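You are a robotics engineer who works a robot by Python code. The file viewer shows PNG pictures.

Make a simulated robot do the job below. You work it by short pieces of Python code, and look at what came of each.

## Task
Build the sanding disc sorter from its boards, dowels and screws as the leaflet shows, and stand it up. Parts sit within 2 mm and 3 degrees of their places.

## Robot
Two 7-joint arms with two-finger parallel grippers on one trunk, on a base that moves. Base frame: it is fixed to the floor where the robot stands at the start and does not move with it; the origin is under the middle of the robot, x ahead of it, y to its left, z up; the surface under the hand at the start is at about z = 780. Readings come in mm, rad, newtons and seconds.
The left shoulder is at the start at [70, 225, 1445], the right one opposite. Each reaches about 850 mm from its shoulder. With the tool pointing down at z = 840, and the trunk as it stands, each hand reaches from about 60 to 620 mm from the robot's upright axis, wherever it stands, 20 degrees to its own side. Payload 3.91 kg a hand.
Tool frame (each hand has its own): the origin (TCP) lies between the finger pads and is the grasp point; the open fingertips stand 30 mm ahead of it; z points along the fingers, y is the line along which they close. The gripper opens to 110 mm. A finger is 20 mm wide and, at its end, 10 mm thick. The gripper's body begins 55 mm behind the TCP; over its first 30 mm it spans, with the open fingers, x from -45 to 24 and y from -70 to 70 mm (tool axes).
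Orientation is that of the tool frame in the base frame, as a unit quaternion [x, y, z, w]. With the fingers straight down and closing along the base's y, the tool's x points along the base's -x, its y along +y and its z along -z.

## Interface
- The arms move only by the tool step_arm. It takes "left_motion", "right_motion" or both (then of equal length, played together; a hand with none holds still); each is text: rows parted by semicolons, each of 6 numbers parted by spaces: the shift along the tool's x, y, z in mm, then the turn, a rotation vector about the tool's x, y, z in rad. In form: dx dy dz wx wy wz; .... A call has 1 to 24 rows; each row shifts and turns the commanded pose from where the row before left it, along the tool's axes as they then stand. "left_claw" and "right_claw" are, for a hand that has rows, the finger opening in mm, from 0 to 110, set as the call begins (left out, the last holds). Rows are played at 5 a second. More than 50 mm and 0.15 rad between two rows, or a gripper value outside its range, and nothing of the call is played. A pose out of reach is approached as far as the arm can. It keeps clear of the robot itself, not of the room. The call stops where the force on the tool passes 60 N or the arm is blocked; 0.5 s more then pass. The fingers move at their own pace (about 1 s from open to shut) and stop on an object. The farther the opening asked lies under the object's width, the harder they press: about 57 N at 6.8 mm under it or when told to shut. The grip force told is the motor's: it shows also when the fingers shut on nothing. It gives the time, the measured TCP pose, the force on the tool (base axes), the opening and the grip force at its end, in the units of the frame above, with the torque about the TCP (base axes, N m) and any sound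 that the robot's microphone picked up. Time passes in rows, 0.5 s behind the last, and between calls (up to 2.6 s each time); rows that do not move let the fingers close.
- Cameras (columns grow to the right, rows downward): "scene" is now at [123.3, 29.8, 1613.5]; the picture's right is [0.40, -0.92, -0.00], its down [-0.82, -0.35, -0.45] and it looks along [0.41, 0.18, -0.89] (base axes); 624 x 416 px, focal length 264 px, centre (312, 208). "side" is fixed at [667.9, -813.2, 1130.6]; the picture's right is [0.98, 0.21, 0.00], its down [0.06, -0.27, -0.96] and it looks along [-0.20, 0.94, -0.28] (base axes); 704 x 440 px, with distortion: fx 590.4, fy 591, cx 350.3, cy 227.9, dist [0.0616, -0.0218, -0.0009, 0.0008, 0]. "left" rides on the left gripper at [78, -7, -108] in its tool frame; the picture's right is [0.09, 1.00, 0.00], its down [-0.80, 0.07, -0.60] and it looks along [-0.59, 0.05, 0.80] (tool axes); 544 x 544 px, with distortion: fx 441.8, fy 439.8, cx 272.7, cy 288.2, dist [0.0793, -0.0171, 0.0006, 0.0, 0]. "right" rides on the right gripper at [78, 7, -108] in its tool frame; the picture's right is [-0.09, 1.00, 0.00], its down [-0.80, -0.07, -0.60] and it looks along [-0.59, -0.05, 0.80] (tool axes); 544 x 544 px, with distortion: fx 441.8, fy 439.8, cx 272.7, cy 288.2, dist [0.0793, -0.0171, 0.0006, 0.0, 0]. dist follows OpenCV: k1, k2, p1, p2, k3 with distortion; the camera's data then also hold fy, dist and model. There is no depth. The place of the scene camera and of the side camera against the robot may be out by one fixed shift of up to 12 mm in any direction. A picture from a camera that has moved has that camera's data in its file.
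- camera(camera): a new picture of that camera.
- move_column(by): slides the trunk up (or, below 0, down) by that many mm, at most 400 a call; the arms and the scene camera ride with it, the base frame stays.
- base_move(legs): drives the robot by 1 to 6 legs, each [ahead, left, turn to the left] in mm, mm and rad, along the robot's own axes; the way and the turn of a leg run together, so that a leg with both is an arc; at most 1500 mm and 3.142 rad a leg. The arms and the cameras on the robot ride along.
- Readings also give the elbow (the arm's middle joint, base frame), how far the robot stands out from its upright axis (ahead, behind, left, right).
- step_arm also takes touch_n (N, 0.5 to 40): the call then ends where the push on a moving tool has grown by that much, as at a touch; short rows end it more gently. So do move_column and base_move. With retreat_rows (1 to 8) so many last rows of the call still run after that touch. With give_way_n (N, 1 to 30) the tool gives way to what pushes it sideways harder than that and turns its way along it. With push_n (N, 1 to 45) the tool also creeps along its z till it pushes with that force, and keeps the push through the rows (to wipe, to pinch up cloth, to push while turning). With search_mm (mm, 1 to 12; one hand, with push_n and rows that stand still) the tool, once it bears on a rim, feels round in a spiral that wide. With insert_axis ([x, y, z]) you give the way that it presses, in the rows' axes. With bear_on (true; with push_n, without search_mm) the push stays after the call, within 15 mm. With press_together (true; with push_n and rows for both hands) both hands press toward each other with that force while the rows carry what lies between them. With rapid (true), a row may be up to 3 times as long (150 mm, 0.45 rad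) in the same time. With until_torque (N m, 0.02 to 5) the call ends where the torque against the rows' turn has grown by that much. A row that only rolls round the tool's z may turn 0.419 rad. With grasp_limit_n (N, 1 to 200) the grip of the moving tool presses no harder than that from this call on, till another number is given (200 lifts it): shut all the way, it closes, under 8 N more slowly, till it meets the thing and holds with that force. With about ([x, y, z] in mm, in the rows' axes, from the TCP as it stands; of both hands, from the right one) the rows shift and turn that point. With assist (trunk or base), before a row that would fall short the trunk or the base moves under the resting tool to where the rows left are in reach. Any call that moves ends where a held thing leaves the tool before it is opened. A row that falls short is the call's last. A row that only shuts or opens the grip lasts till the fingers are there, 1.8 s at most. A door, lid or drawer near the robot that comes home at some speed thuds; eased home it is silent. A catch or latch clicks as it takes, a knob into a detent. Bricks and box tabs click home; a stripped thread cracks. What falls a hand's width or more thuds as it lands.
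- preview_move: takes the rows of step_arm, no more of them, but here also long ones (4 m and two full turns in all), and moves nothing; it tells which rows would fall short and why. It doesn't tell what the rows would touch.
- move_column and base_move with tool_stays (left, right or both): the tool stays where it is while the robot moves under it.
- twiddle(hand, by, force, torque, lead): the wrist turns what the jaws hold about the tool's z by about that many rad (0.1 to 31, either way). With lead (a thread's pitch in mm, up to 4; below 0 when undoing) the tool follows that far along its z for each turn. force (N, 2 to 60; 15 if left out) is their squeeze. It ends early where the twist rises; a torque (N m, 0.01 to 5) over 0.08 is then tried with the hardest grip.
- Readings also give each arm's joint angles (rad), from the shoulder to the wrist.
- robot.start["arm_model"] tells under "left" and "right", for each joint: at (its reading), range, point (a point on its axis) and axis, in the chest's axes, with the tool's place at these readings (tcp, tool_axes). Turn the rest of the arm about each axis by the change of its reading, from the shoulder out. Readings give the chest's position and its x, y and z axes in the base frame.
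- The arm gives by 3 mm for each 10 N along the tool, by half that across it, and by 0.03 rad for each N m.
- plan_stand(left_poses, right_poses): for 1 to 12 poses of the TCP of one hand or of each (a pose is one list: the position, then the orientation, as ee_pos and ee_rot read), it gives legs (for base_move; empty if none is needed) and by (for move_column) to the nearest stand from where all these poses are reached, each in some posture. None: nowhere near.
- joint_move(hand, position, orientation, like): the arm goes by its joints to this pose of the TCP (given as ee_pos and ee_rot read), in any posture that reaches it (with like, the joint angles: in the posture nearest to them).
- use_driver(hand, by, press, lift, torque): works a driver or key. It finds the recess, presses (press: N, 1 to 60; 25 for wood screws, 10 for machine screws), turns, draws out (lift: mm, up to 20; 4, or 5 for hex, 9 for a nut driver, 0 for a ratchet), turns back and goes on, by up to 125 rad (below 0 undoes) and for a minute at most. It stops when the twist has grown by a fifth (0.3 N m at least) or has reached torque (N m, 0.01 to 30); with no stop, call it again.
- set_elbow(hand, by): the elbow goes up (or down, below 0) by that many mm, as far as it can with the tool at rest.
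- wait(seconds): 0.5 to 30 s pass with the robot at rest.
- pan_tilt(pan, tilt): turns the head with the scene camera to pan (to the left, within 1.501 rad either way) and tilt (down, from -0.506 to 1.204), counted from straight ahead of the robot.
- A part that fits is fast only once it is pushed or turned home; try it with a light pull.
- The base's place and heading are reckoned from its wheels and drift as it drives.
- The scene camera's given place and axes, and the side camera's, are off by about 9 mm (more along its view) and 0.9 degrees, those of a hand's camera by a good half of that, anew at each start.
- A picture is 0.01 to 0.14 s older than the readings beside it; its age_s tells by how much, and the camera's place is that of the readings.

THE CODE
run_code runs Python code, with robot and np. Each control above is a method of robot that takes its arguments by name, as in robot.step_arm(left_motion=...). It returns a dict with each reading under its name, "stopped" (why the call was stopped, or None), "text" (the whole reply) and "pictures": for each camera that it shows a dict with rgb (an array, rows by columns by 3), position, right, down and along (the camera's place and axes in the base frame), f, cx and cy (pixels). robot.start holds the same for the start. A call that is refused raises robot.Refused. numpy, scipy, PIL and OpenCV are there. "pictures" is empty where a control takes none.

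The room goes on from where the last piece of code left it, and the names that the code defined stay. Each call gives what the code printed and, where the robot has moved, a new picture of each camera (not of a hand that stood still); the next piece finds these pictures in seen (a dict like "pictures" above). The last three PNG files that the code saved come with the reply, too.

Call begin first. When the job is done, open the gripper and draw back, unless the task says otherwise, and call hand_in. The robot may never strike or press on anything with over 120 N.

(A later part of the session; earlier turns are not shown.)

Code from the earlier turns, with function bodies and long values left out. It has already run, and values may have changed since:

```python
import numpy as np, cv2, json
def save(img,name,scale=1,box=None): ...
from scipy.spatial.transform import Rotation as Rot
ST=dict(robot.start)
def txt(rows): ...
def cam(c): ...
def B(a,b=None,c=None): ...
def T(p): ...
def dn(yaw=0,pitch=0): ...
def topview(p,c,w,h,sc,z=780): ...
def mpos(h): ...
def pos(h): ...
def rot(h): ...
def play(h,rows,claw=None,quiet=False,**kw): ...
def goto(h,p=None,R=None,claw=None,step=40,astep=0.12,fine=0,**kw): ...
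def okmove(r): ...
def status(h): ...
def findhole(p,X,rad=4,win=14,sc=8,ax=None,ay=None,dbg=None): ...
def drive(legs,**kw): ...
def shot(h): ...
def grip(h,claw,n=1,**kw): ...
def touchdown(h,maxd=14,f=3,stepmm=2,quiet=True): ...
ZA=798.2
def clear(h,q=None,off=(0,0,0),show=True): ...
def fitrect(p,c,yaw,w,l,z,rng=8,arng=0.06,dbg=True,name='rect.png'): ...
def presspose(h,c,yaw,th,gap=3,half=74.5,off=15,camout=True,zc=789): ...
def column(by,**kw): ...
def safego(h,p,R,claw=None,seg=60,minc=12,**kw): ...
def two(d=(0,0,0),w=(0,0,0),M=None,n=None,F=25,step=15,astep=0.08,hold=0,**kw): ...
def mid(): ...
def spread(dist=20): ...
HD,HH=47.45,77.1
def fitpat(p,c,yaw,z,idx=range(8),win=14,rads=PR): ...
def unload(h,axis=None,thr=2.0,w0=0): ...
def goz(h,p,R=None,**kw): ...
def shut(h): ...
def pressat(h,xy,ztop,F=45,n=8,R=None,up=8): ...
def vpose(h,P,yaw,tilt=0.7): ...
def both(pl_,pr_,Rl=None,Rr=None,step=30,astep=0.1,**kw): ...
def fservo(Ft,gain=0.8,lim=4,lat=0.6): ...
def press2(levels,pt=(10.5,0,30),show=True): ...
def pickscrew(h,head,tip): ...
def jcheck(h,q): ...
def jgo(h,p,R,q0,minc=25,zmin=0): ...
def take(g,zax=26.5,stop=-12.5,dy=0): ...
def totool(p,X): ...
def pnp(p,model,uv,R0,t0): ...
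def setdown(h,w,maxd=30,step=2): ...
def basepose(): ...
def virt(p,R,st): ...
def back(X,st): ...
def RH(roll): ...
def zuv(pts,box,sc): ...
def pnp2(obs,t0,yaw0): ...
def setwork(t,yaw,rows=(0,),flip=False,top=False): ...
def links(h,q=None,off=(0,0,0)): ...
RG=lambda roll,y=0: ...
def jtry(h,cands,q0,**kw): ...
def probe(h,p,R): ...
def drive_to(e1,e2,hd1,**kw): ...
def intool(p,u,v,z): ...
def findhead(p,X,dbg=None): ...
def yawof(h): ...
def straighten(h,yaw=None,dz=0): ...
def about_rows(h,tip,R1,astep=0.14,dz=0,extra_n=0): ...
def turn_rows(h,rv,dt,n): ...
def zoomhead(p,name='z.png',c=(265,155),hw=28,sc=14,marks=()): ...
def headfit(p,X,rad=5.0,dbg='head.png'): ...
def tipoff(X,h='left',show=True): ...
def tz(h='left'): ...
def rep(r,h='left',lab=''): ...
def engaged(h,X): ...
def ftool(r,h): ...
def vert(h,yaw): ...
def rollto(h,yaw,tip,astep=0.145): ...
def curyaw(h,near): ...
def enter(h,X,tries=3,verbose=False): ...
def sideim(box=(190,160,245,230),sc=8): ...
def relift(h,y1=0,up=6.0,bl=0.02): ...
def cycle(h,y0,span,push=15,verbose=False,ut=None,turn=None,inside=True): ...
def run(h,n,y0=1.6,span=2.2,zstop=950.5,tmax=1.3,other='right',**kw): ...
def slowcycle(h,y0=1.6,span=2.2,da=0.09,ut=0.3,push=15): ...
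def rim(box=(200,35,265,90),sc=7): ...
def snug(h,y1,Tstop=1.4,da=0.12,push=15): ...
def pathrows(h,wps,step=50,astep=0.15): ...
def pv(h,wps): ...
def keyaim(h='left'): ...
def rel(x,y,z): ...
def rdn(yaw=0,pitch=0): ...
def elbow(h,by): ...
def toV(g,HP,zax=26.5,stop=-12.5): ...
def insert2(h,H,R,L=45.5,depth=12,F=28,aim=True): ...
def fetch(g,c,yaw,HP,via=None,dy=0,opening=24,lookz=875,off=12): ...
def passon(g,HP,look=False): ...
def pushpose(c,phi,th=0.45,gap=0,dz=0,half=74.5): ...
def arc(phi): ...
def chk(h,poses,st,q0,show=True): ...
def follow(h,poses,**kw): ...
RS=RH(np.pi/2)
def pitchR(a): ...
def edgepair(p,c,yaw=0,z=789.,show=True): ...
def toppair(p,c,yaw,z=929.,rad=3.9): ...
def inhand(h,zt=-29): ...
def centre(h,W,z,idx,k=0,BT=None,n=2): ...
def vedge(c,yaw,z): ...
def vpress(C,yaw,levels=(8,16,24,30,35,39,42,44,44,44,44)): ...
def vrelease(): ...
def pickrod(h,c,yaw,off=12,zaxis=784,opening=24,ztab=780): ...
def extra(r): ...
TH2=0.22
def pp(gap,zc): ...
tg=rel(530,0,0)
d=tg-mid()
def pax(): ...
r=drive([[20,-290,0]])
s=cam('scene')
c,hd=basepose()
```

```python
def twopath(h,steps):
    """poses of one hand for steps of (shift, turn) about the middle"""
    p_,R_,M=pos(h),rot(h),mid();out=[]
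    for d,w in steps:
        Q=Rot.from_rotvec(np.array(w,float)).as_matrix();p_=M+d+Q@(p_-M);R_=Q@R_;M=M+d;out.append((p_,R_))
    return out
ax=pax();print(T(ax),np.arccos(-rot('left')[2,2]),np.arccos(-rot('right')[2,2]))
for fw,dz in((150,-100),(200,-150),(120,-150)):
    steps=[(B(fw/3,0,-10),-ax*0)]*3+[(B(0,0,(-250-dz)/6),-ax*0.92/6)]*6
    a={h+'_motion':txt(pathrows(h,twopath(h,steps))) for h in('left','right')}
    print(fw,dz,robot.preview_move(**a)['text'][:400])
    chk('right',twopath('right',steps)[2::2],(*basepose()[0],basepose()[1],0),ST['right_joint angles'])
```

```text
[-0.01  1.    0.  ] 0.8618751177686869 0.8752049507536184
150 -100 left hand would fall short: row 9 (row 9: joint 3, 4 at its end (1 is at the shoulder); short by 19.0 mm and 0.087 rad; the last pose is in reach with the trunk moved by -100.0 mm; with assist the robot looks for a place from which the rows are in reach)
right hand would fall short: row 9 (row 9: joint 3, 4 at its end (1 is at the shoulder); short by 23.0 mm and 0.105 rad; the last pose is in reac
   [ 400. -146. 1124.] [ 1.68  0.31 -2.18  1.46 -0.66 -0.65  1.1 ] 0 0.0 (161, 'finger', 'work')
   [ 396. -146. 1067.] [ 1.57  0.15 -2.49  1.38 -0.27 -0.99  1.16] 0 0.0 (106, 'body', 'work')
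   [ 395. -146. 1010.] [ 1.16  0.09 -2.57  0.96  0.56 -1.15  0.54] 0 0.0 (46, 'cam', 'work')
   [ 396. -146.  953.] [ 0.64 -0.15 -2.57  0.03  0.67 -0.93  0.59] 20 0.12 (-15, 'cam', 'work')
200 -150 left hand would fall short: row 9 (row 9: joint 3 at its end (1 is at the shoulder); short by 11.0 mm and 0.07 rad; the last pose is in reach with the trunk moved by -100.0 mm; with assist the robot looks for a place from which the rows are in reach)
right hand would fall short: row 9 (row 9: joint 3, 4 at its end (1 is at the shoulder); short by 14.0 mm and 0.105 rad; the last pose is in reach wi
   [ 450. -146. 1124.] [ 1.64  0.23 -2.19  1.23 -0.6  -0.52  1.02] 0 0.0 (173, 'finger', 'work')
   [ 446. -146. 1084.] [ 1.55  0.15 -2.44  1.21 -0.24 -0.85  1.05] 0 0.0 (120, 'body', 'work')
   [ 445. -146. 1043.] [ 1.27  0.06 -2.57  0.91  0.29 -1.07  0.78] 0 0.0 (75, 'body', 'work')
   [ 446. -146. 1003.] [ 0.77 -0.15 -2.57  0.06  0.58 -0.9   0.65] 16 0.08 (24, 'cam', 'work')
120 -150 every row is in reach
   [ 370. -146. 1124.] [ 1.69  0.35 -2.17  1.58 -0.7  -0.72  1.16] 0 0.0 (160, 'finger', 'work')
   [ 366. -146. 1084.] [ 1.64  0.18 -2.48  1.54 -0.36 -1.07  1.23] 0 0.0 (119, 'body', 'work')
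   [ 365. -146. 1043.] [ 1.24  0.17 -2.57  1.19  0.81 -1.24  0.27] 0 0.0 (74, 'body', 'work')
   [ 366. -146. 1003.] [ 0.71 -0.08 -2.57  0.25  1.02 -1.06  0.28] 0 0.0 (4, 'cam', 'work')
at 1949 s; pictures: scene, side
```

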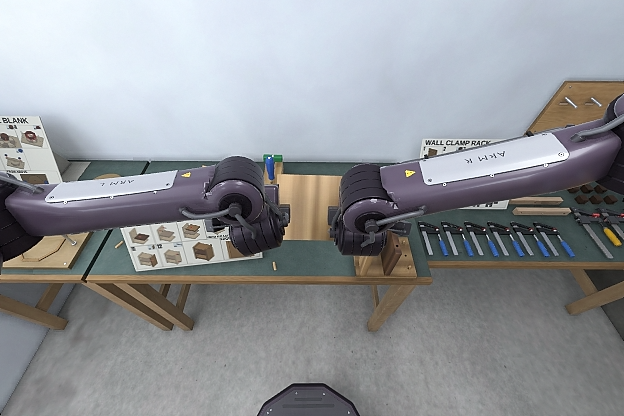

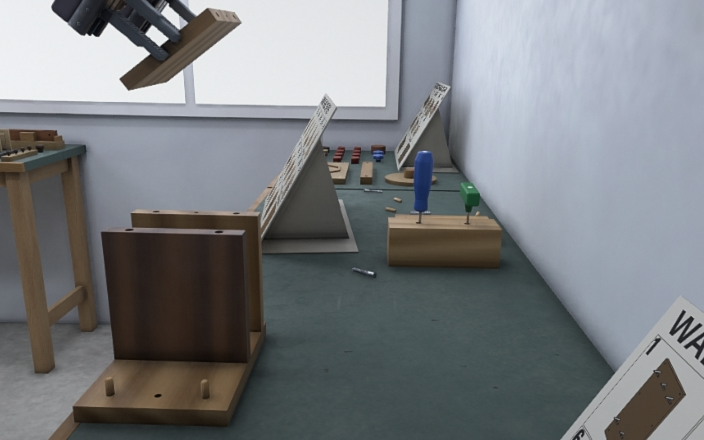

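```python
r=drive([[225,-35,0]]);print([T(ST[h+'_contact_force']).round(1) for h in('left','right')],T(mid()))
setwork(np.array([320,-231,780]),0.0,rows=(0,1))
r=two(B(0,0,-90),pax()*0.25,M=mid(),F=25,step=15);assert okmove(r)
r=two(B(0,0,-90),pax()*0.25,M=mid(),F=25,step=15);assert okmove(r)
status('left');status('right');clear('left');clear('right')
th_=(np.arccos(-rot('left')[2,2])+np.arccos(-rot('right')[2,2]))/2;print(th_)
d=B(492,-100,870)-mid()
r=two(d,pax()*(th_-TH2),M=mid(),F=25,step=15);assert okmove(r)
status('left');status('right');clear('left');clear('right');print(T(mid()))
```

```text
base [-44.59 -99.12] hd 0.012 []
[array([-0.9, 25.2, -2.7]), array([  0.6, -25.2,  -0.8])] [ 485.12  -93.22 1140.53]
L [ 470.3  -11.5 1072.6] [-1.3 25.9 -1. ] R [ 472.99 -178.01 1066.3 ] [  0.7 -25.5  -1.2] sep 166.6
L [477.86 -10.53 985.6 ] [-0.5 25.6 -1.2] R [ 476.54 -179.21  980.6 ] [  1.4 -25.1  -1.5] sep 168.8
left T [477.86 -10.53 985.6 ] q [1.124, 0.442, -1.635, 1.463, -1.044, -0.686, 0.866] elb [ 273.  241. 1320.] F [-0.5 25.6 -1.2] M [ 0.61  0.03 -0.13] gap 18.5 1.2
right T [ 476.54 -179.21  980.6 ] q [1.396, 0.347, -2.058, 1.497, -0.888, -0.49, 1.134] elb [ 310. -403. 1384.] F [  1.4 -25.1  -1.5] M [-0.48  0.07 -0.04] gap 17.8 0.0
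left clear [(64, 'cam', 'leaf'), (103, 'neck', 'leaf'), (119, 'body', 'leaf')]
right clear [(68, 'body', 'work'), (72, 'finger', 'work'), (94, 'neck', 'work')]
0.3704290484021783
L [486.94 -16.3  896.2 ] [-1.1 26.2 -1.9] R [ 487.63 -184.4   892.5 ] [  0.2 -26.   -2.1] sep 168.1
left T [486.94 -16.3  896.2 ] q [1.023, 0.244, -1.667, 1.019, -0.934, -0.494, 0.653] elb [ 272.  185. 1289.] F [-1.1 26.2 -1.9] M [ 0.59 -0.01 -0.16] gap 18.4 0.1
right T [ 487.63 -184.4   892.5 ] q [1.215, 0.208, -2.077, 1.091, -0.803, -0.283, 0.946] elb [ 303. -366. 1332.] F [  0.2 -26.   -2.1] M [-0.53 -0.02  0.03] gap 17.8 0.0
left clear [(46, 'cam', 'leaf'), (83, 'finger', 'table'), (90, 'finger', 'table')]
right clear [(22, 'body', 'work'), (42, 'neck', 'work'), (64, 'finger', 'work')]
[ 492.8  -100.35  869.48]
at 1963 s; pictures: scene, right, left, side
```

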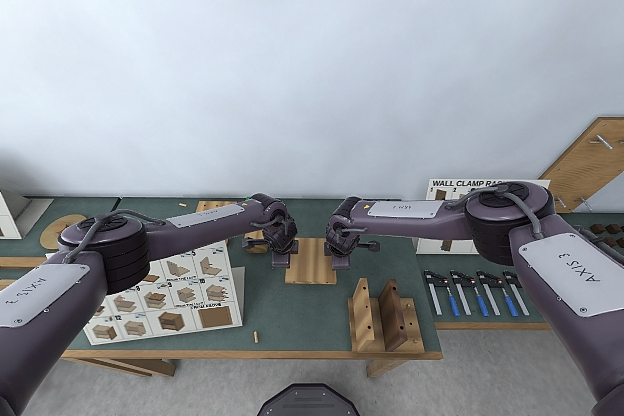

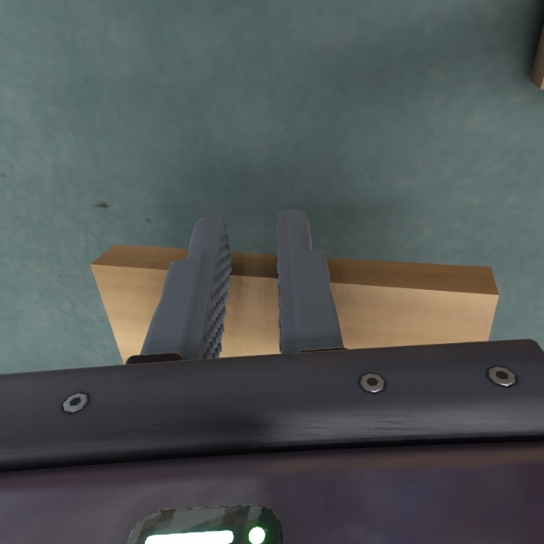

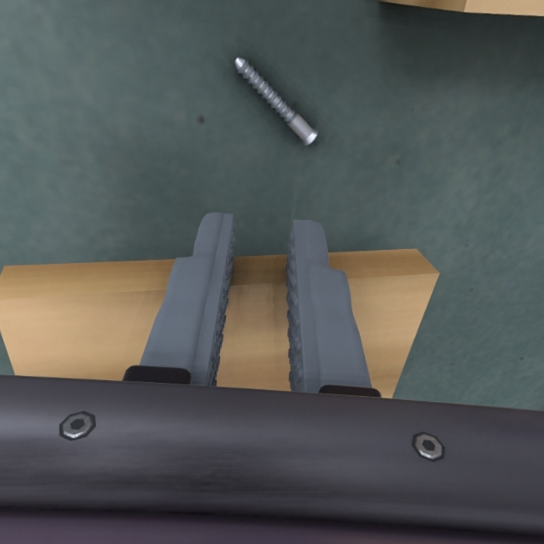

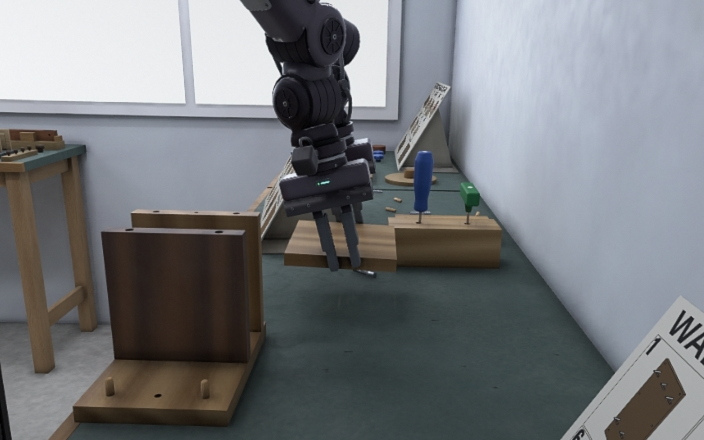

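```python
r=two(B(8,0,-65),B(-0.02,0,0),M=mid(),F=25,step=12);assert okmove(r);clear('right');clear('left')
for i in range(12):
    dz=-4 if mid()[2]>795 else -1.5
    r=two((0,0,dz),M=mid(),F=25,n=1,hold=1)
    if r['left_contact_force'][2]+r['right_contact_force'][2]>1.5: break
for F in(15,7,3): r=two(n=1,F=F,hold=4)
spread(18)
r=both(pos('left')+[0,0,50],pos('right')+[0,0,50],step=15);status('left');status('right')
```

```text
L [494.91 -15.3  831.4 ] [-0.1 25.  -1.5] R [ 495.89 -183.54  830.6 ] [ -0.1 -26.3  -1.7] sep 168.3
right clear [(15, 'finger', 'table'), (22, 'finger', 'table'), (29, 'body', 'work')]
left clear [(17, 'finger', 'table'), (24, 'finger', 'table'), (56, 'cam', 'leaf')]
L [495.01 -15.92 828.7 ] [-1.4 24.7 -1.9] R [ 495.84 -183.84  826.5 ] [  1.4 -23.8  -0.4] sep 167.9
L [495.3  -14.76 823.1 ] [-0.3 25.3 -1.3] R [ 496.46 -183.13  821.1 ] [  0.8 -25.1  -0.6] sep 168.4
L [494.86 -16.2  819.2 ] [-0.4 24.5 -2.2] R [ 497.15 -182.64  817.9 ] [  0.4 -24.4  -0.3] sep 166.5
L [497.1  -15.56 819.  ] [-1.  25.5 -2.3] R [ 496.45 -182.62  817.1 ] [  1.6 -25.4   0.9] sep 167.1
L [495.58 -14.9  815.4 ] [-0.5 26.3 -1.2] R [ 496.07 -183.67  814.4 ] [ -0.3 -26.1   1. ] sep 168.8
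L [495.75 -15.74 815.6 ] [-0.7 25.5  0.2] R [ 496.08 -183.58  814.4 ] [  2.1 -24.3   3.7] sep 167.8
L [495.53 -15.81 815.7 ] [ 0.  16.1 -1.3] R [ 495.54 -183.79  814.3 ] [  2.2 -16.1   1.4] sep 168.0
L [494.91 -14.08 816.2 ] [-0.2  7.5 -1.8] R [ 494.59 -184.04  815.2 ] [ 0.1 -8.   2.1] sep 170.0
L [495.25 -13.83 817.8 ] [ 0.   2.1 -1. ] R [ 494.28 -184.09  815.  ] [ 1.9 -2.7  0. ] sep 170.3
left T [494.17   0.99 868.6 ] q [0.969, 0.269, -1.653, 0.935, -0.81, -0.412, 0.522] elb [ 265.  189. 1274.] F [-0.1  0.1 -0.2] M [-0.03 -0.   -0.01] gap 18.4 0.1
right T [ 492.2  -200.21  864.85] q [1.136, 0.211, -2.053, 0.977, -0.733, -0.253, 0.833] elb [ 293. -365. 1310.] F [ 0.5 -0.3 -0.5] M [0.01 0.04 0.03] gap 17.9 0.0
at 1976 s; pictures: scene, right, left, side
```

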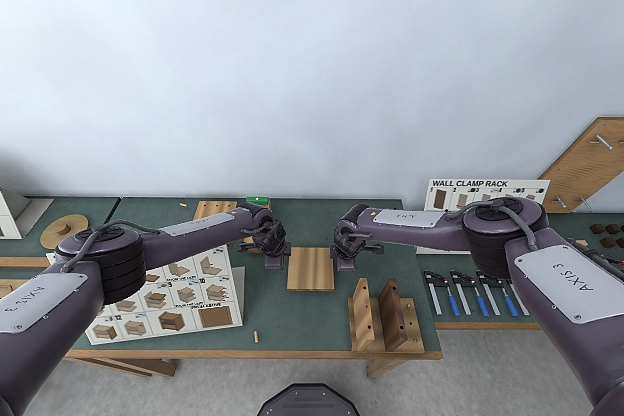

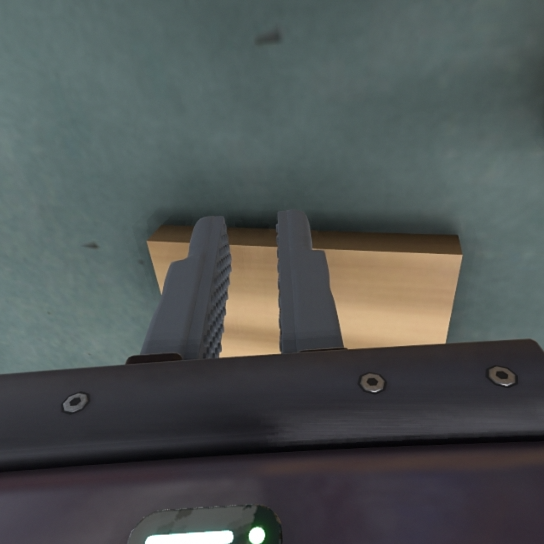

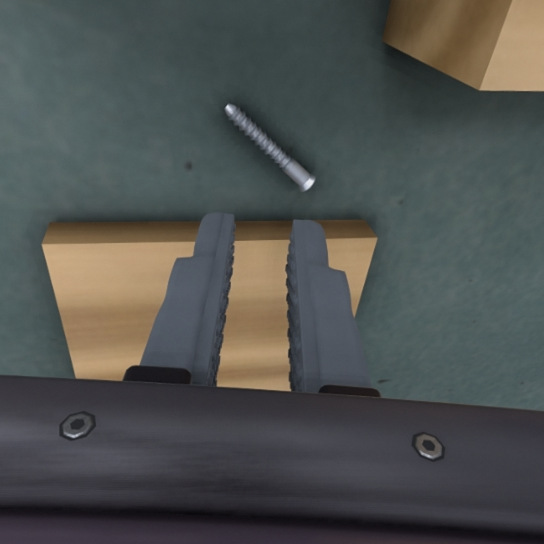

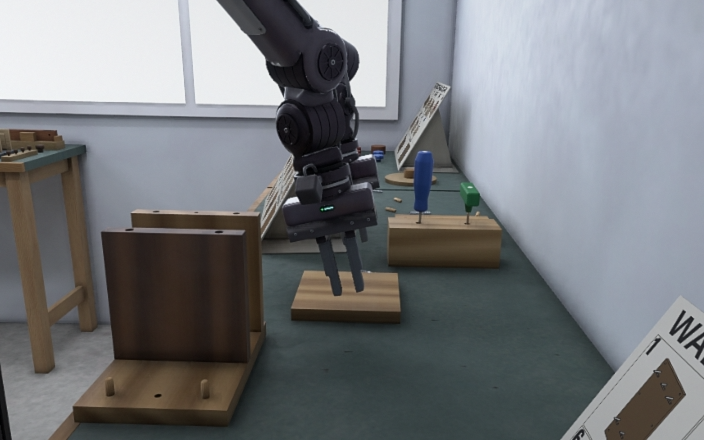

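```python
h='left'
assert safego(h,B(500,-30,1000),dn(-1.5,0.2))
assert safego(h,B(460,-20,1130),dn(-1.3,0.6))
assert safego(h,rel(390,220,1200),dn(-1.3,0.8));status(h)
h='right'
assert safego(h,B(500,-180,990),dn(1.2,0.1),claw=110)
r=drive_to(-15,-60,0);r=column(-50);clear('left');clear('right')
assert safego(h,B(520,-100,960),dn(0.2,0.2));status(h)
p=shot(h);L2=fitrect(p,(495,-100),0,149,149,798,rng=10,arng=0.05);print(L2)
p0,R0=pushpose(L2[0],np.pi+L2[1],gap=8,dz=40)
print(pv(h,[(p0,R0),pushpose(L2[0],np.pi+L2[1]),pushpose((400,-103),np.pi),pushpose((258,-103),np.pi)]))
```

```text
left T [ 342.75  125.66 1200.1 ] q [0.744, 1.627, -0.962, 2.218, -0.737, 0.412, 0.962] elb [  28.  429. 1451.] F [ 0.3 -0.   0.2] M [-0.03 -0.01  0.02] gap 18.4 0.0
base [-16.94 -61.55] hd -0.005 []
left clear [(104, 'finger', 'leaf'), (125, 'finger', 'leaf'), (137, 'body', 'leaf')]
right clear [(107, 'finger', 'work'), (110, 'body', 'work'), (117, 'cam', 'work')]
right T [520.08 -99.9  959.52] q [1.18, 0.305, -1.562, 1.272, -1.178, -0.454, 2.234] elb [ 324. -357. 1282.] F [-1.6  0.1 -0.5] M [-0.   -0.02  0.02] gap 110.3 0.0
(array([ 493.73, -101.02]), np.float64(2.3357122731675405e-06))
every row is in reach
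at 1995 s; pictures: scene, right, left, side, rect.png
```

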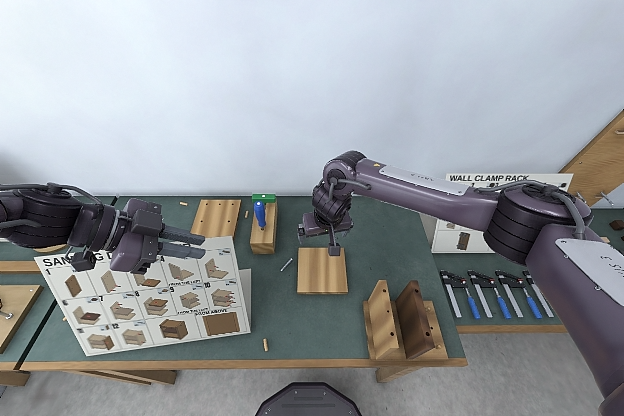

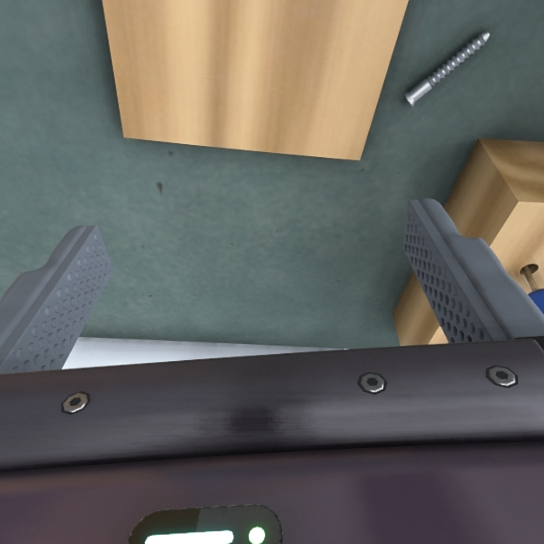

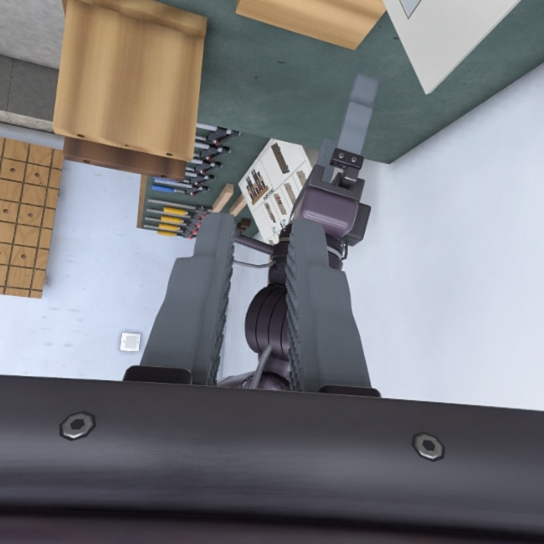

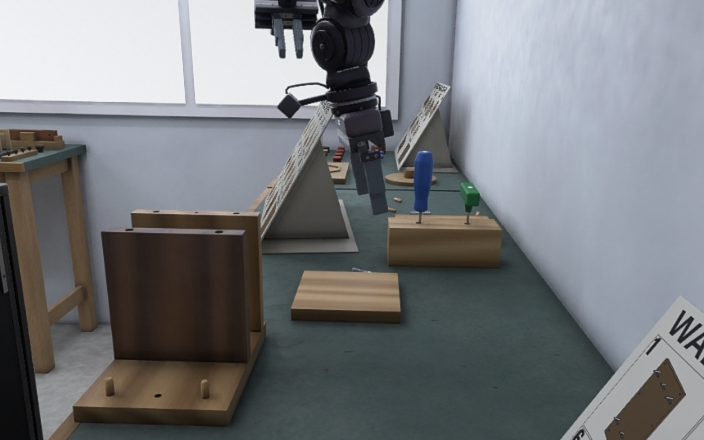

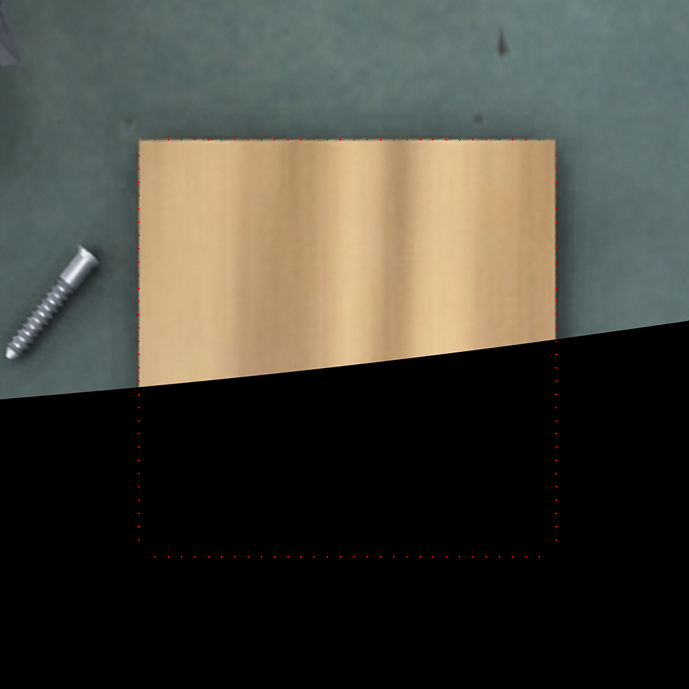

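```python
setwork(np.array([309,-242,780]),0.0,rows=(0,1))
assert safego(h,p0,R0)
r=goto(h,*pushpose(L2[0],np.pi,gap=8),step=8,touch_n=5);assert okmove(r)
r=goto(h,*pushpose(L2[0],np.pi),step=3)
r=goto(h,*pushpose((380,-103),np.pi),step=12);status(h);clear(h)
r=goto(h,*pushpose((300,-105),np.pi),step=12);status(h);clear(h)
r=goto(h,*pushpose((257,-105),np.pi),step=8);status(h);clear(h)
r=goto(h,*pushpose((257,-105),np.pi,gap=12),step=6)
r=goto(h,pos(h)+[0,0,50],None,step=20)
assert safego(h,B(330,-108,950),dn(0.3,0.2))
assert safego(h,B(255,-108,1000),dn(0.5,0.0),claw=110);status(h)
p=shot(h);DS=fitrect(p,(257,-105),0,149,149,798,rng=6,arng=0.03);print(DS)
```

```text
right T [ 457.12 -102.96  815.62] q [0.897, 0.328, -1.812, 1.29, -0.515, -0.794, 2.197] elb [ 279. -362. 1206.] F [ 0.2 -0.1  0.5] M [ 0.01 -0.   -0.01] gap 110.3 0.1
right clear [(6, 'finger', 'table'), (6, 'finger', 'table'), (61, 'body', 'work')]
right T [ 377.2  -104.89  815.5 ] q [0.866, 0.408, -1.908, 1.524, -0.454, -0.956, 2.271] elb [ 262. -387. 1204.] F [ 2.4 -0.3  2.1] M [-0.01 -0.01 -0.02] gap 110.3 0.0
right clear [(7, 'finger', 'table'), (7, 'finger', 'table'), (41, 'finger', 'work')]
right T [ 333.92 -105.06  815.52] q [0.841, 0.424, -1.962, 1.613, -0.426, -1.042, 2.304] elb [ 257. -391. 1199.] F [ 2.  -0.2  1.8] M [ 0.04 -0.06 -0.04] gap 110.3 0.0
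right clear [(6, 'finger', 'table'), (7, 'finger', 'table'), (41, 'finger', 'work')]
right T [ 254.83 -107.86  999.9 ] q [1.232, 0.407, -1.752, 2.126, -1.468, -0.435, 2.796] elb [ 320. -386. 1294.] F [ 0.4  0.  -0.5] M [ 0.01 -0.01  0.  ] gap 110.3 0.1
(array([ 256.61, -107.09]), np.float64(0.005286297820605195))
at 2012 s; pictures: scene, right, side, rect.png
```

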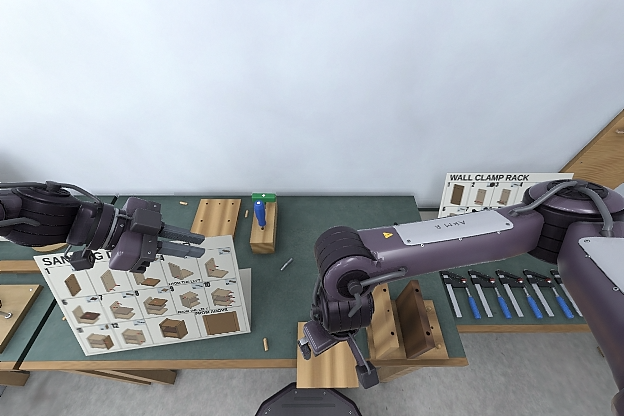

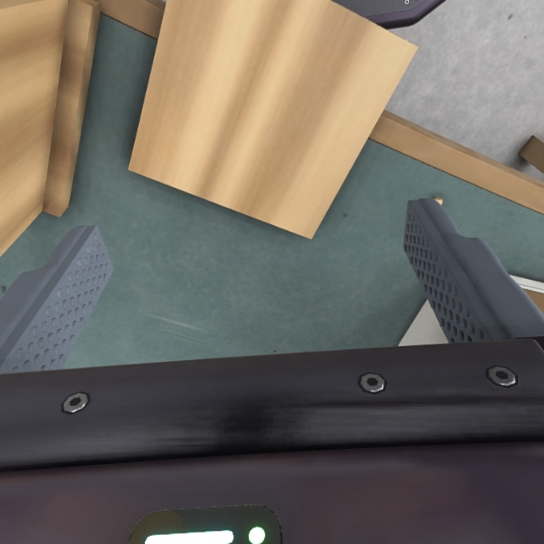

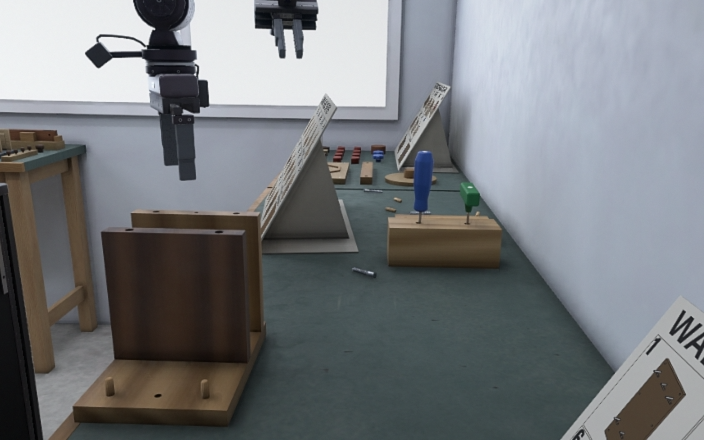

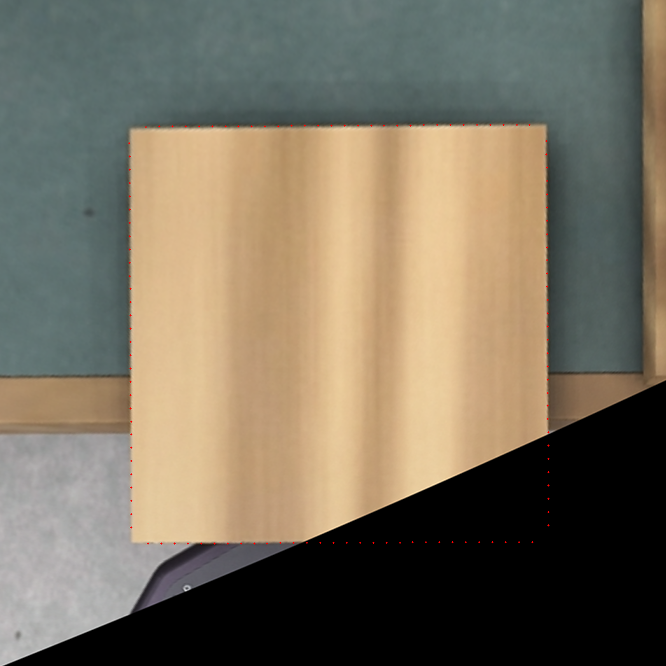

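```python
r=drive_to(-110,165,-0.815);clear('left');clear('right')
h='right'
wp=[(B(70,-150,960),dn(0.7)),(B(70,-160,930),dn(np.pi/2)),(B(80,-140,900),pitchR(0.8)),(B(90,-107,880),RS)]
print(pv(h,wp))
for p_,R_ in wp:
    r=goto(h,p_,R_,claw=50);assert okmove(r)
r=goto(h,B(90,-107,860),RS);status(h)
p=shot(h);E=edgepair(p,(184,-108))
r=goto(h,B(100,-107,790),RS,step=20,fine=1);status(h)
p=shot(h);E2_=edgepair(p,T((E[1][0]+E[1][1])/2)[:2]) if E else None
```

```text
base [-107.56  163.79] hd -0.809 []
left clear [(119, 'cam', 'leaf'), (158, 'neck', 'leaf'), (161, 'body', 'leaf')]
right clear [(229, 'body', 'work'), (229, 'finger', 'work'), (250, 'neck', 'work')]
every row is in reach
right T [  90.13 -106.88  859.9 ] q [0.318, 0.476, -1.96, 1.072, 1.232, 0.342, -0.55] elb [-254. -181. 1129.] F [0.8 0.2 0.1] M [ 0.03 -0.   -0.06] gap 50.5 0.1
on z [185.31 -57.63 789.  ] [ 185.98 -152.99  789.  ] 95.4 | by spacing [184.07 -58.4  789.34] [ 184.07 -153.3   789.53]
right T [ 100.41 -106.94  790.1 ] q [0.093, 0.082, -1.422, 0.354, 1.11, 0.876, -0.452] elb [-205.  -66. 1095.] F [ 0.6 -0.9  1.1] M [-0.01  0.03  0.  ] gap 50.5 0.0
on z [175.56 -64.2  789.  ] [ 175.15 -154.92  789.  ] 90.7 | by spacing [184.36 -58.43 789.55] [ 184.36 -153.33  789.58]
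at 2027 s; pictures: scene, right, left, side
```

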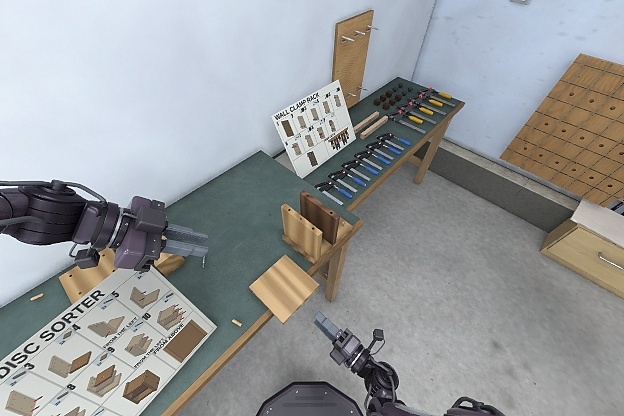

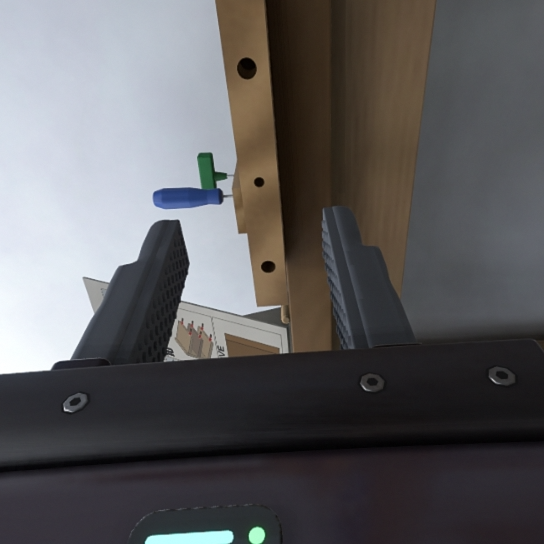

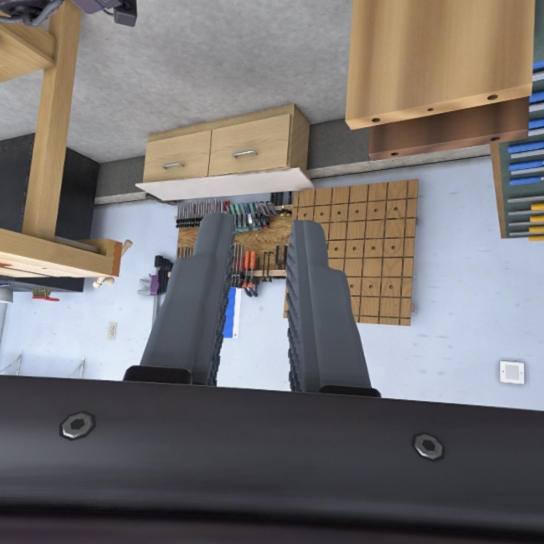

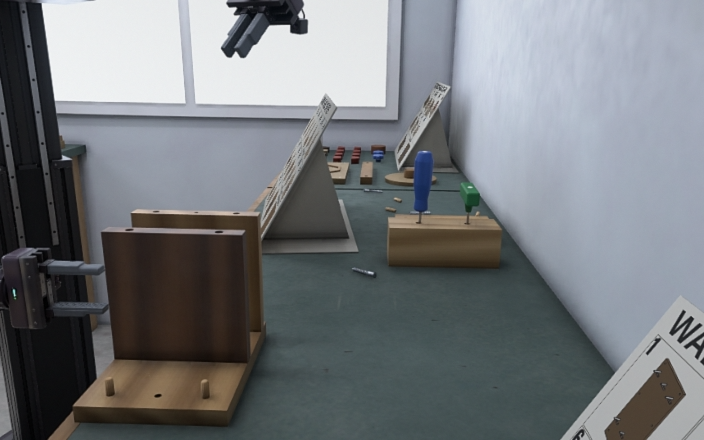

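```python
dd=pos(h)-p['tp']
tgt=B(193,-105.9,789.4)+dd*0.5
r=goto(h,tgt+B(-45,0,0),RS,claw=36,step=20,fine=1)
r=goto(h,tgt,RS,step=8,touch_n=4);status(h);assert okmove(r)
r=grip(h,0,3);status(h);assert r['right_finger_gap']>15
inhand(h,-8.7)
r=goto(h,pos(h)+[0,0,25],None,step=8)
r=goto(h,pos(h)+[0,0,100],None,step=20);inhand(h,-8.7)
wp=[(B(165,-100,985),RS),(B(160,-95,1000),pitchR(0.8)),(B(160,-90,985),pitchR(np.pi/2))]
for p_,R_ in wp:
    r=goto(h,p_,R_,astep=0.05,step=20);status(h);assert okmove(r);inhand(h,-8.7)
```

```text
right T [ 193.31 -105.83  789.03] q [0.199, -0.086, -1.162, 0.26, 0.675, 0.995, -0.826] elb [-143.  -62. 1100.] F [-0.1 -0.4  0.1] M [-0.05  0.03 -0.01] gap 36.4 0.1
right T [ 193.65 -105.82  788.87] q [0.199, -0.084, -1.168, 0.265, 0.679, 0.988, -0.812] elb [-147.  -58. 1100.] F [-0.6 -0.   0.1] M [-0.03  0.01  0.  ] gap 17.4 57.1
hole in tool [47.87 -0.2  -8.7 ] (np.float64(3.8105889758292615), np.float64(0.013542844705589368))
hole in tool [47.91 -0.14 -8.7 ] (np.float64(3.8083500065343414), np.float64(0.011553277510055885))
right T [165.05 -99.87 984.55] q [0.403, 0.684, -1.723, 1.691, 0.853, 0.173, -0.92] elb [-285. -227. 1165.] F [ 0.1 -0.  -2.8] M [-0.02  0.2  -0.02] gap 17.4 56.9
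hole in tool [47.91 -0.13 -8.7 ] (np.float64(3.8080059647081055), np.float64(0.009297115829852654))
right T [159.86 -95.02 999.87] q [0.675, 0.801, -1.534, 2.133, -0.143, -0.803, -0.508] elb [-270. -281. 1220.] F [ 0.2 -0.4 -3.2] M [0.06 0.1  0.  ] gap 17.4 56.6
hole in tool [47.89 -0.09 -8.7 ] (np.float64(3.8041401568084825), np.float64(0.010419576873058322))
right T [159.99 -90.2  984.97] q [1.194, 0.208, -1.625, 1.649, -1.466, -0.379, 0.625] elb [ -64. -267. 1281.] F [ 1.1  0.  -2.5] M [-0.02  0.   -0.02] gap 17.4 57.1
hole in tool [47.83 -0.08 -8.7 ] (np.float64(3.804951843755026), np.float64(0.011119368199425817))
at 2044 s; pictures: scene, right, side
```

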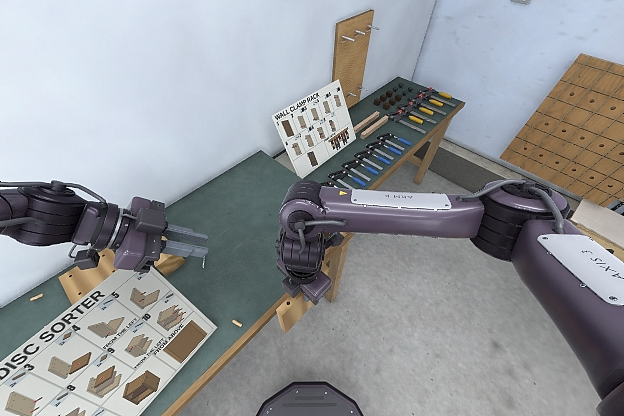

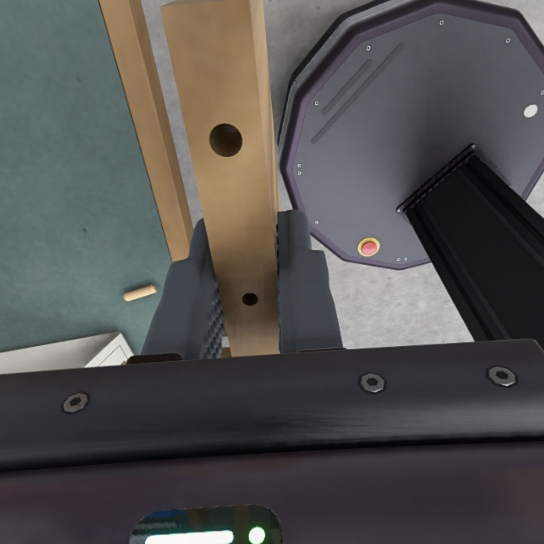

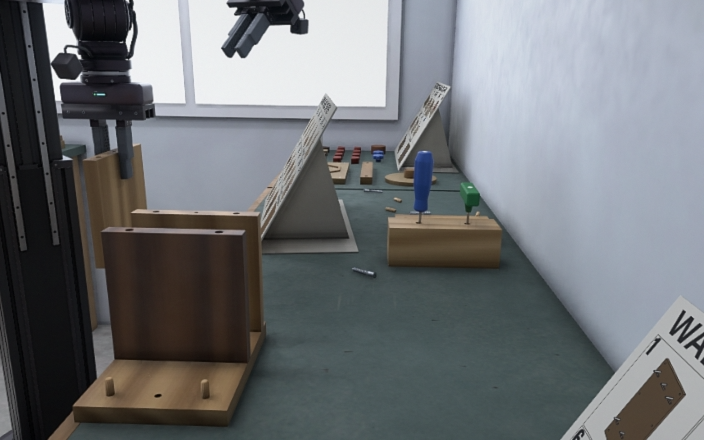

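```python
r=column(50)
for p_,R_ in [(B(170,-95,1000),dn(0.6)),(B(220,-100,1000),dn(-0.1))]:
    r=goto(h,p_,R_,astep=0.06,step=20);status(h);assert okmove(r)
r=drive([[0,0,0.507]],tool_stays='right');status('right')
r=goto(h,B(300,-100,990),dn(0),astep=0.06,step=20);assert okmove(r)
r=drive_to(-60,-60,-0.3,tool_stays='right');status('right');inhand(h,-8.7)
r=goto(h,B(320,-105,960),dn(0),astep=0.06,step=15);assert okmove(r)
r=goto(h,B(320,-105,930),dn(0),step=12,fine=1)
r=touchdown(h,16,3,1.5);status(h)
r=play(h,[[0,0,1,0,0,0]]);r=grip(h,28,4)
r=goto(h,pos(h)+[0,0,45],None,claw=60,step=15)
r=goto(h,pos(h)+[0,0,28],None,step=15)
p=shot(h);TP=toppair(p,(320,-105),0,rad=3.8);print(TP,T(pos(h)-p['tp']))
```

```text
right T [170.18 -94.53 999.55] q [1.272, 0.159, -1.822, 1.566, -1.265, -0.298, 1.56] elb [ -46. -268. 1353.] F [-1.1 -0.  -3.6] M [0.03 0.04 0.04] gap 17.4 57.0
right T [ 220.28 -100.25 1000.1 ] q [1.246, 0.042, -1.754, 1.328, -1.297, -0.267, 2.143] elb [ -24. -241. 1341.] F [-0.4  0.3 -3.1] M [ 0.02 -0.04 -0.02] gap 17.4 57.0
base [-105.12  164.4 ] hd -0.309 []
right T [218.75 -99.38 999.8 ] q [1.194, 0.731, -1.716, 1.829, -1.246, -0.377, 2.424] elb [  44. -315. 1354.] F [ 0.1 -0.5 -2.6] M [-0.01  0.01  0.04] gap 17.4 56.8
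base [-64.45 -58.91] hd -0.31 []
right T [298.69 -99.01 991.4 ] q [1.129, 0.031, -1.703, 1.449, -1.365, -0.424, 2.676] elb [ 201. -367. 1311.] F [ 0.5 -0.3 -2.8] M [0.   0.01 0.02] gap 17.4 56.5
hole in tool [49.22  0.63 -8.7 ] (np.float64(3.6369144711333887), np.float64(0.012040191778319912))
right T [ 320.59 -105.09  926.2 ] q [1.082, -0.031, -1.824, 1.204, -1.171, -0.377, 2.487] elb [ 197. -340. 1298.] F [-0.3  0.7 -3. ] M [0. 0. 0.] gap 17.4 56.7
top holes [ 273.02 -106.19] [ 367.52 -105.73] 94.5
(array([ 320.27, -105.96]), np.float64(0.004817852969720282)) [-0.02  0.2   0.73]
at 2070 s; pictures: scene, right, left, side
```

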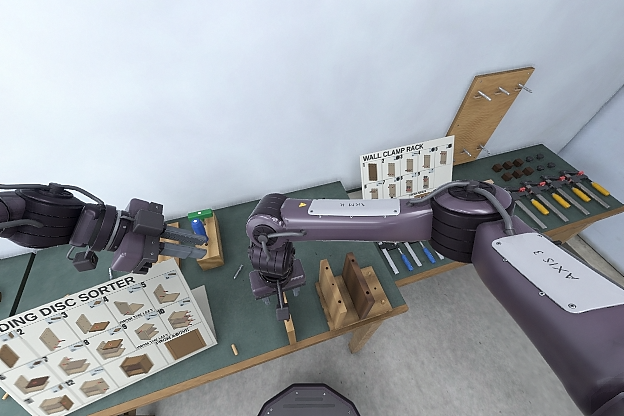

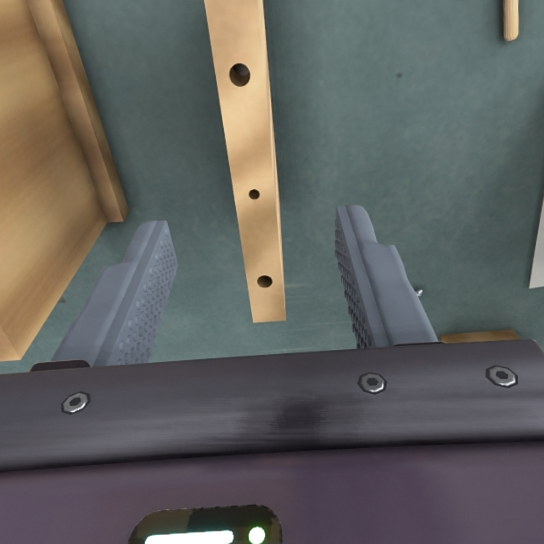

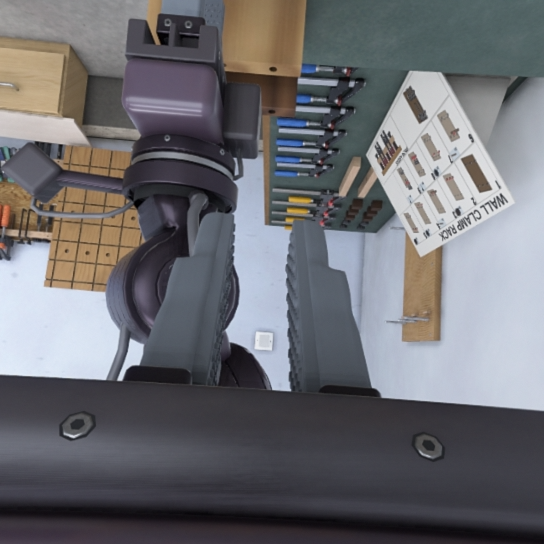

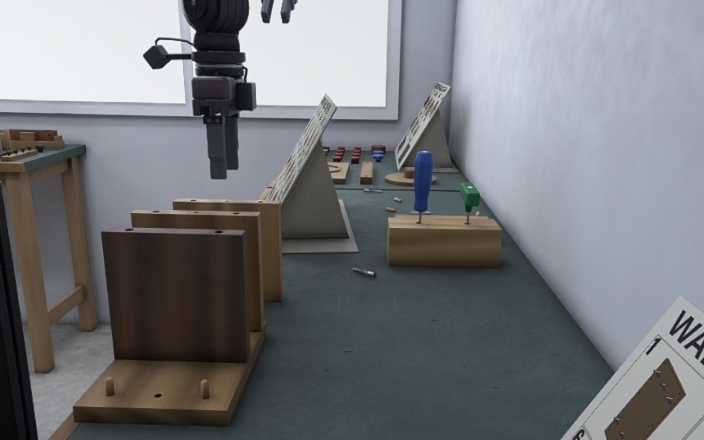

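```python
dd=T(pos(h)-p['tp'])*0.6
r=goto(h,B(TP[0][0]+dd[0],TP[0][1]+dd[1],960),dn(TP[1]),claw=34,step=15)
r=goto(h,B(TP[0][0]+dd[0],TP[0][1]+dd[1],900),dn(TP[1]),step=12,fine=1,touch_n=4);status(h)
r=grip(h,0,3);ZB=mpos(h)[2]-780;print(ZB)
x0=inhand(h)
r=goto(h,pos(h)+[0,0,30],None,step=10)
for p_ in [B(320,-106,1000),B(320,-115,1099),B(315,-250,1099),B(312,-392,1099)]:
    r=goz(h,p_,dn(0),step=18)
x1=inhand(h)
r=goz(h,B(312,-392,816+ZB+28),dn(0),step=18);status(h);x1=inhand(h)
p=shot(h);W=fitpat(p,(312,-315),0,947.4,idx=[0,1,2,3,4],rads=[3.8,2.5,3.8,4.1,4.1]);print(T(pos(h)-p['tp']))
```

```text
right T [ 320.52 -105.93  900.07] q [1.052, -0.059, -1.883, 1.124, -1.089, -0.356, 2.44] elb [ 195. -335. 1290.] F [ 0.5 -0.5  0.2] M [ 0.02  0.01 -0.02] gap 33.7 0.1
119.79999999999995
hole in tool [ 46.51  -0.03 -29.  ] (np.float64(3.844736011689963), np.float64(0.013758823076279176))
hole in tool [ 46.5   -0.04 -29.  ] (np.float64(3.8494599644066083), np.float64(0.014477841063112906))
right T [ 311.5  -391.58  963.67] q [1.361, 0.677, -2.005, 1.548, -0.998, -0.155, 2.131] elb [ 111. -532. 1385.] F [-0.7 -0.6 -3. ] M [ 0.01  0.01 -0.01] gap 17.7 57.6
hole in tool [ 46.5   -0.03 -29.  ] (np.float64(3.8475150787327648), np.float64(0.016734408309341905))
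holes 1
[ 0.43 -0.49 -0.18]
at 2090 s; pictures: scene, right, side
```

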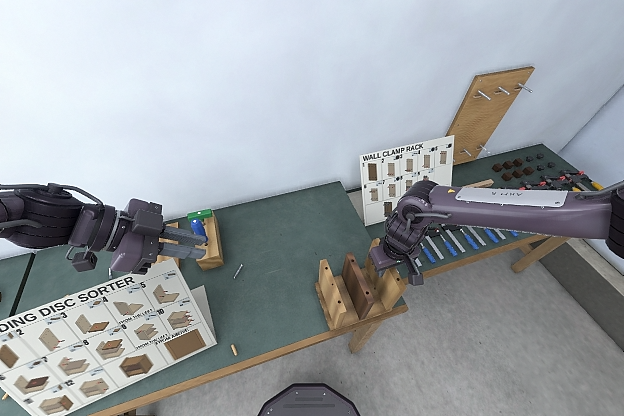

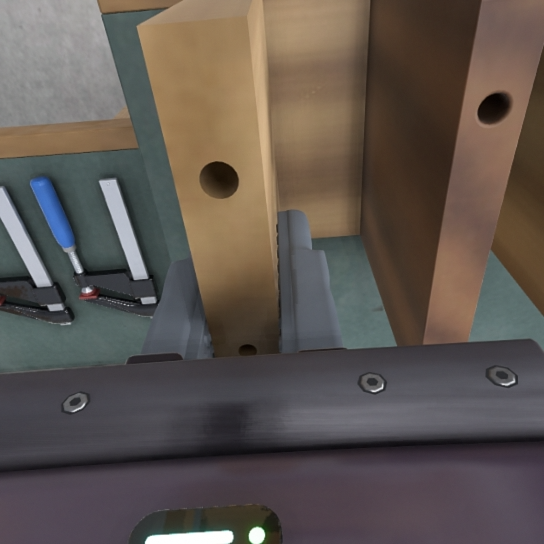

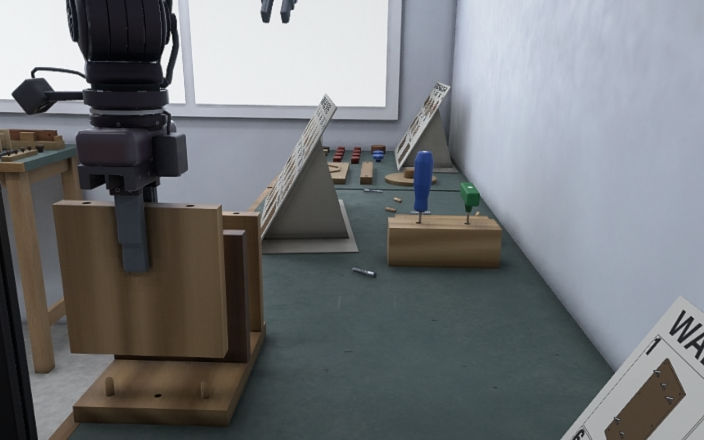

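```python
fd=findhole(p,B(312-HD,-315,947.4),4.1,12);print('dark hole',T(fd[0]),fd[1:]);est0=pos(h)-p['tp']
r=goz(h,B(312,-447,816+ZB+15),dn(0),step=15)
p=shot(h);f=findhole(p,B(312,-392,ZA),3.45,12);print(T(f[0]),f[1:],T(pos(h)-p['tp']))
im=topview(p,(312,-380),120,190,5,ZA);save(im,'top.png')
```

```text
dark hole [ 269.59 -319.92  947.4 ] (np.float64(4.1735182255653225), np.float64(0.061367675472224374))
[ 316.27 -398.23  798.2 ] (np.float64(3.5176136719355275), np.float64(0.03843612324898704)) [ 0.3   0.77 -0.24]
at 2092 s; pictures: scene, right, side, top.png
```

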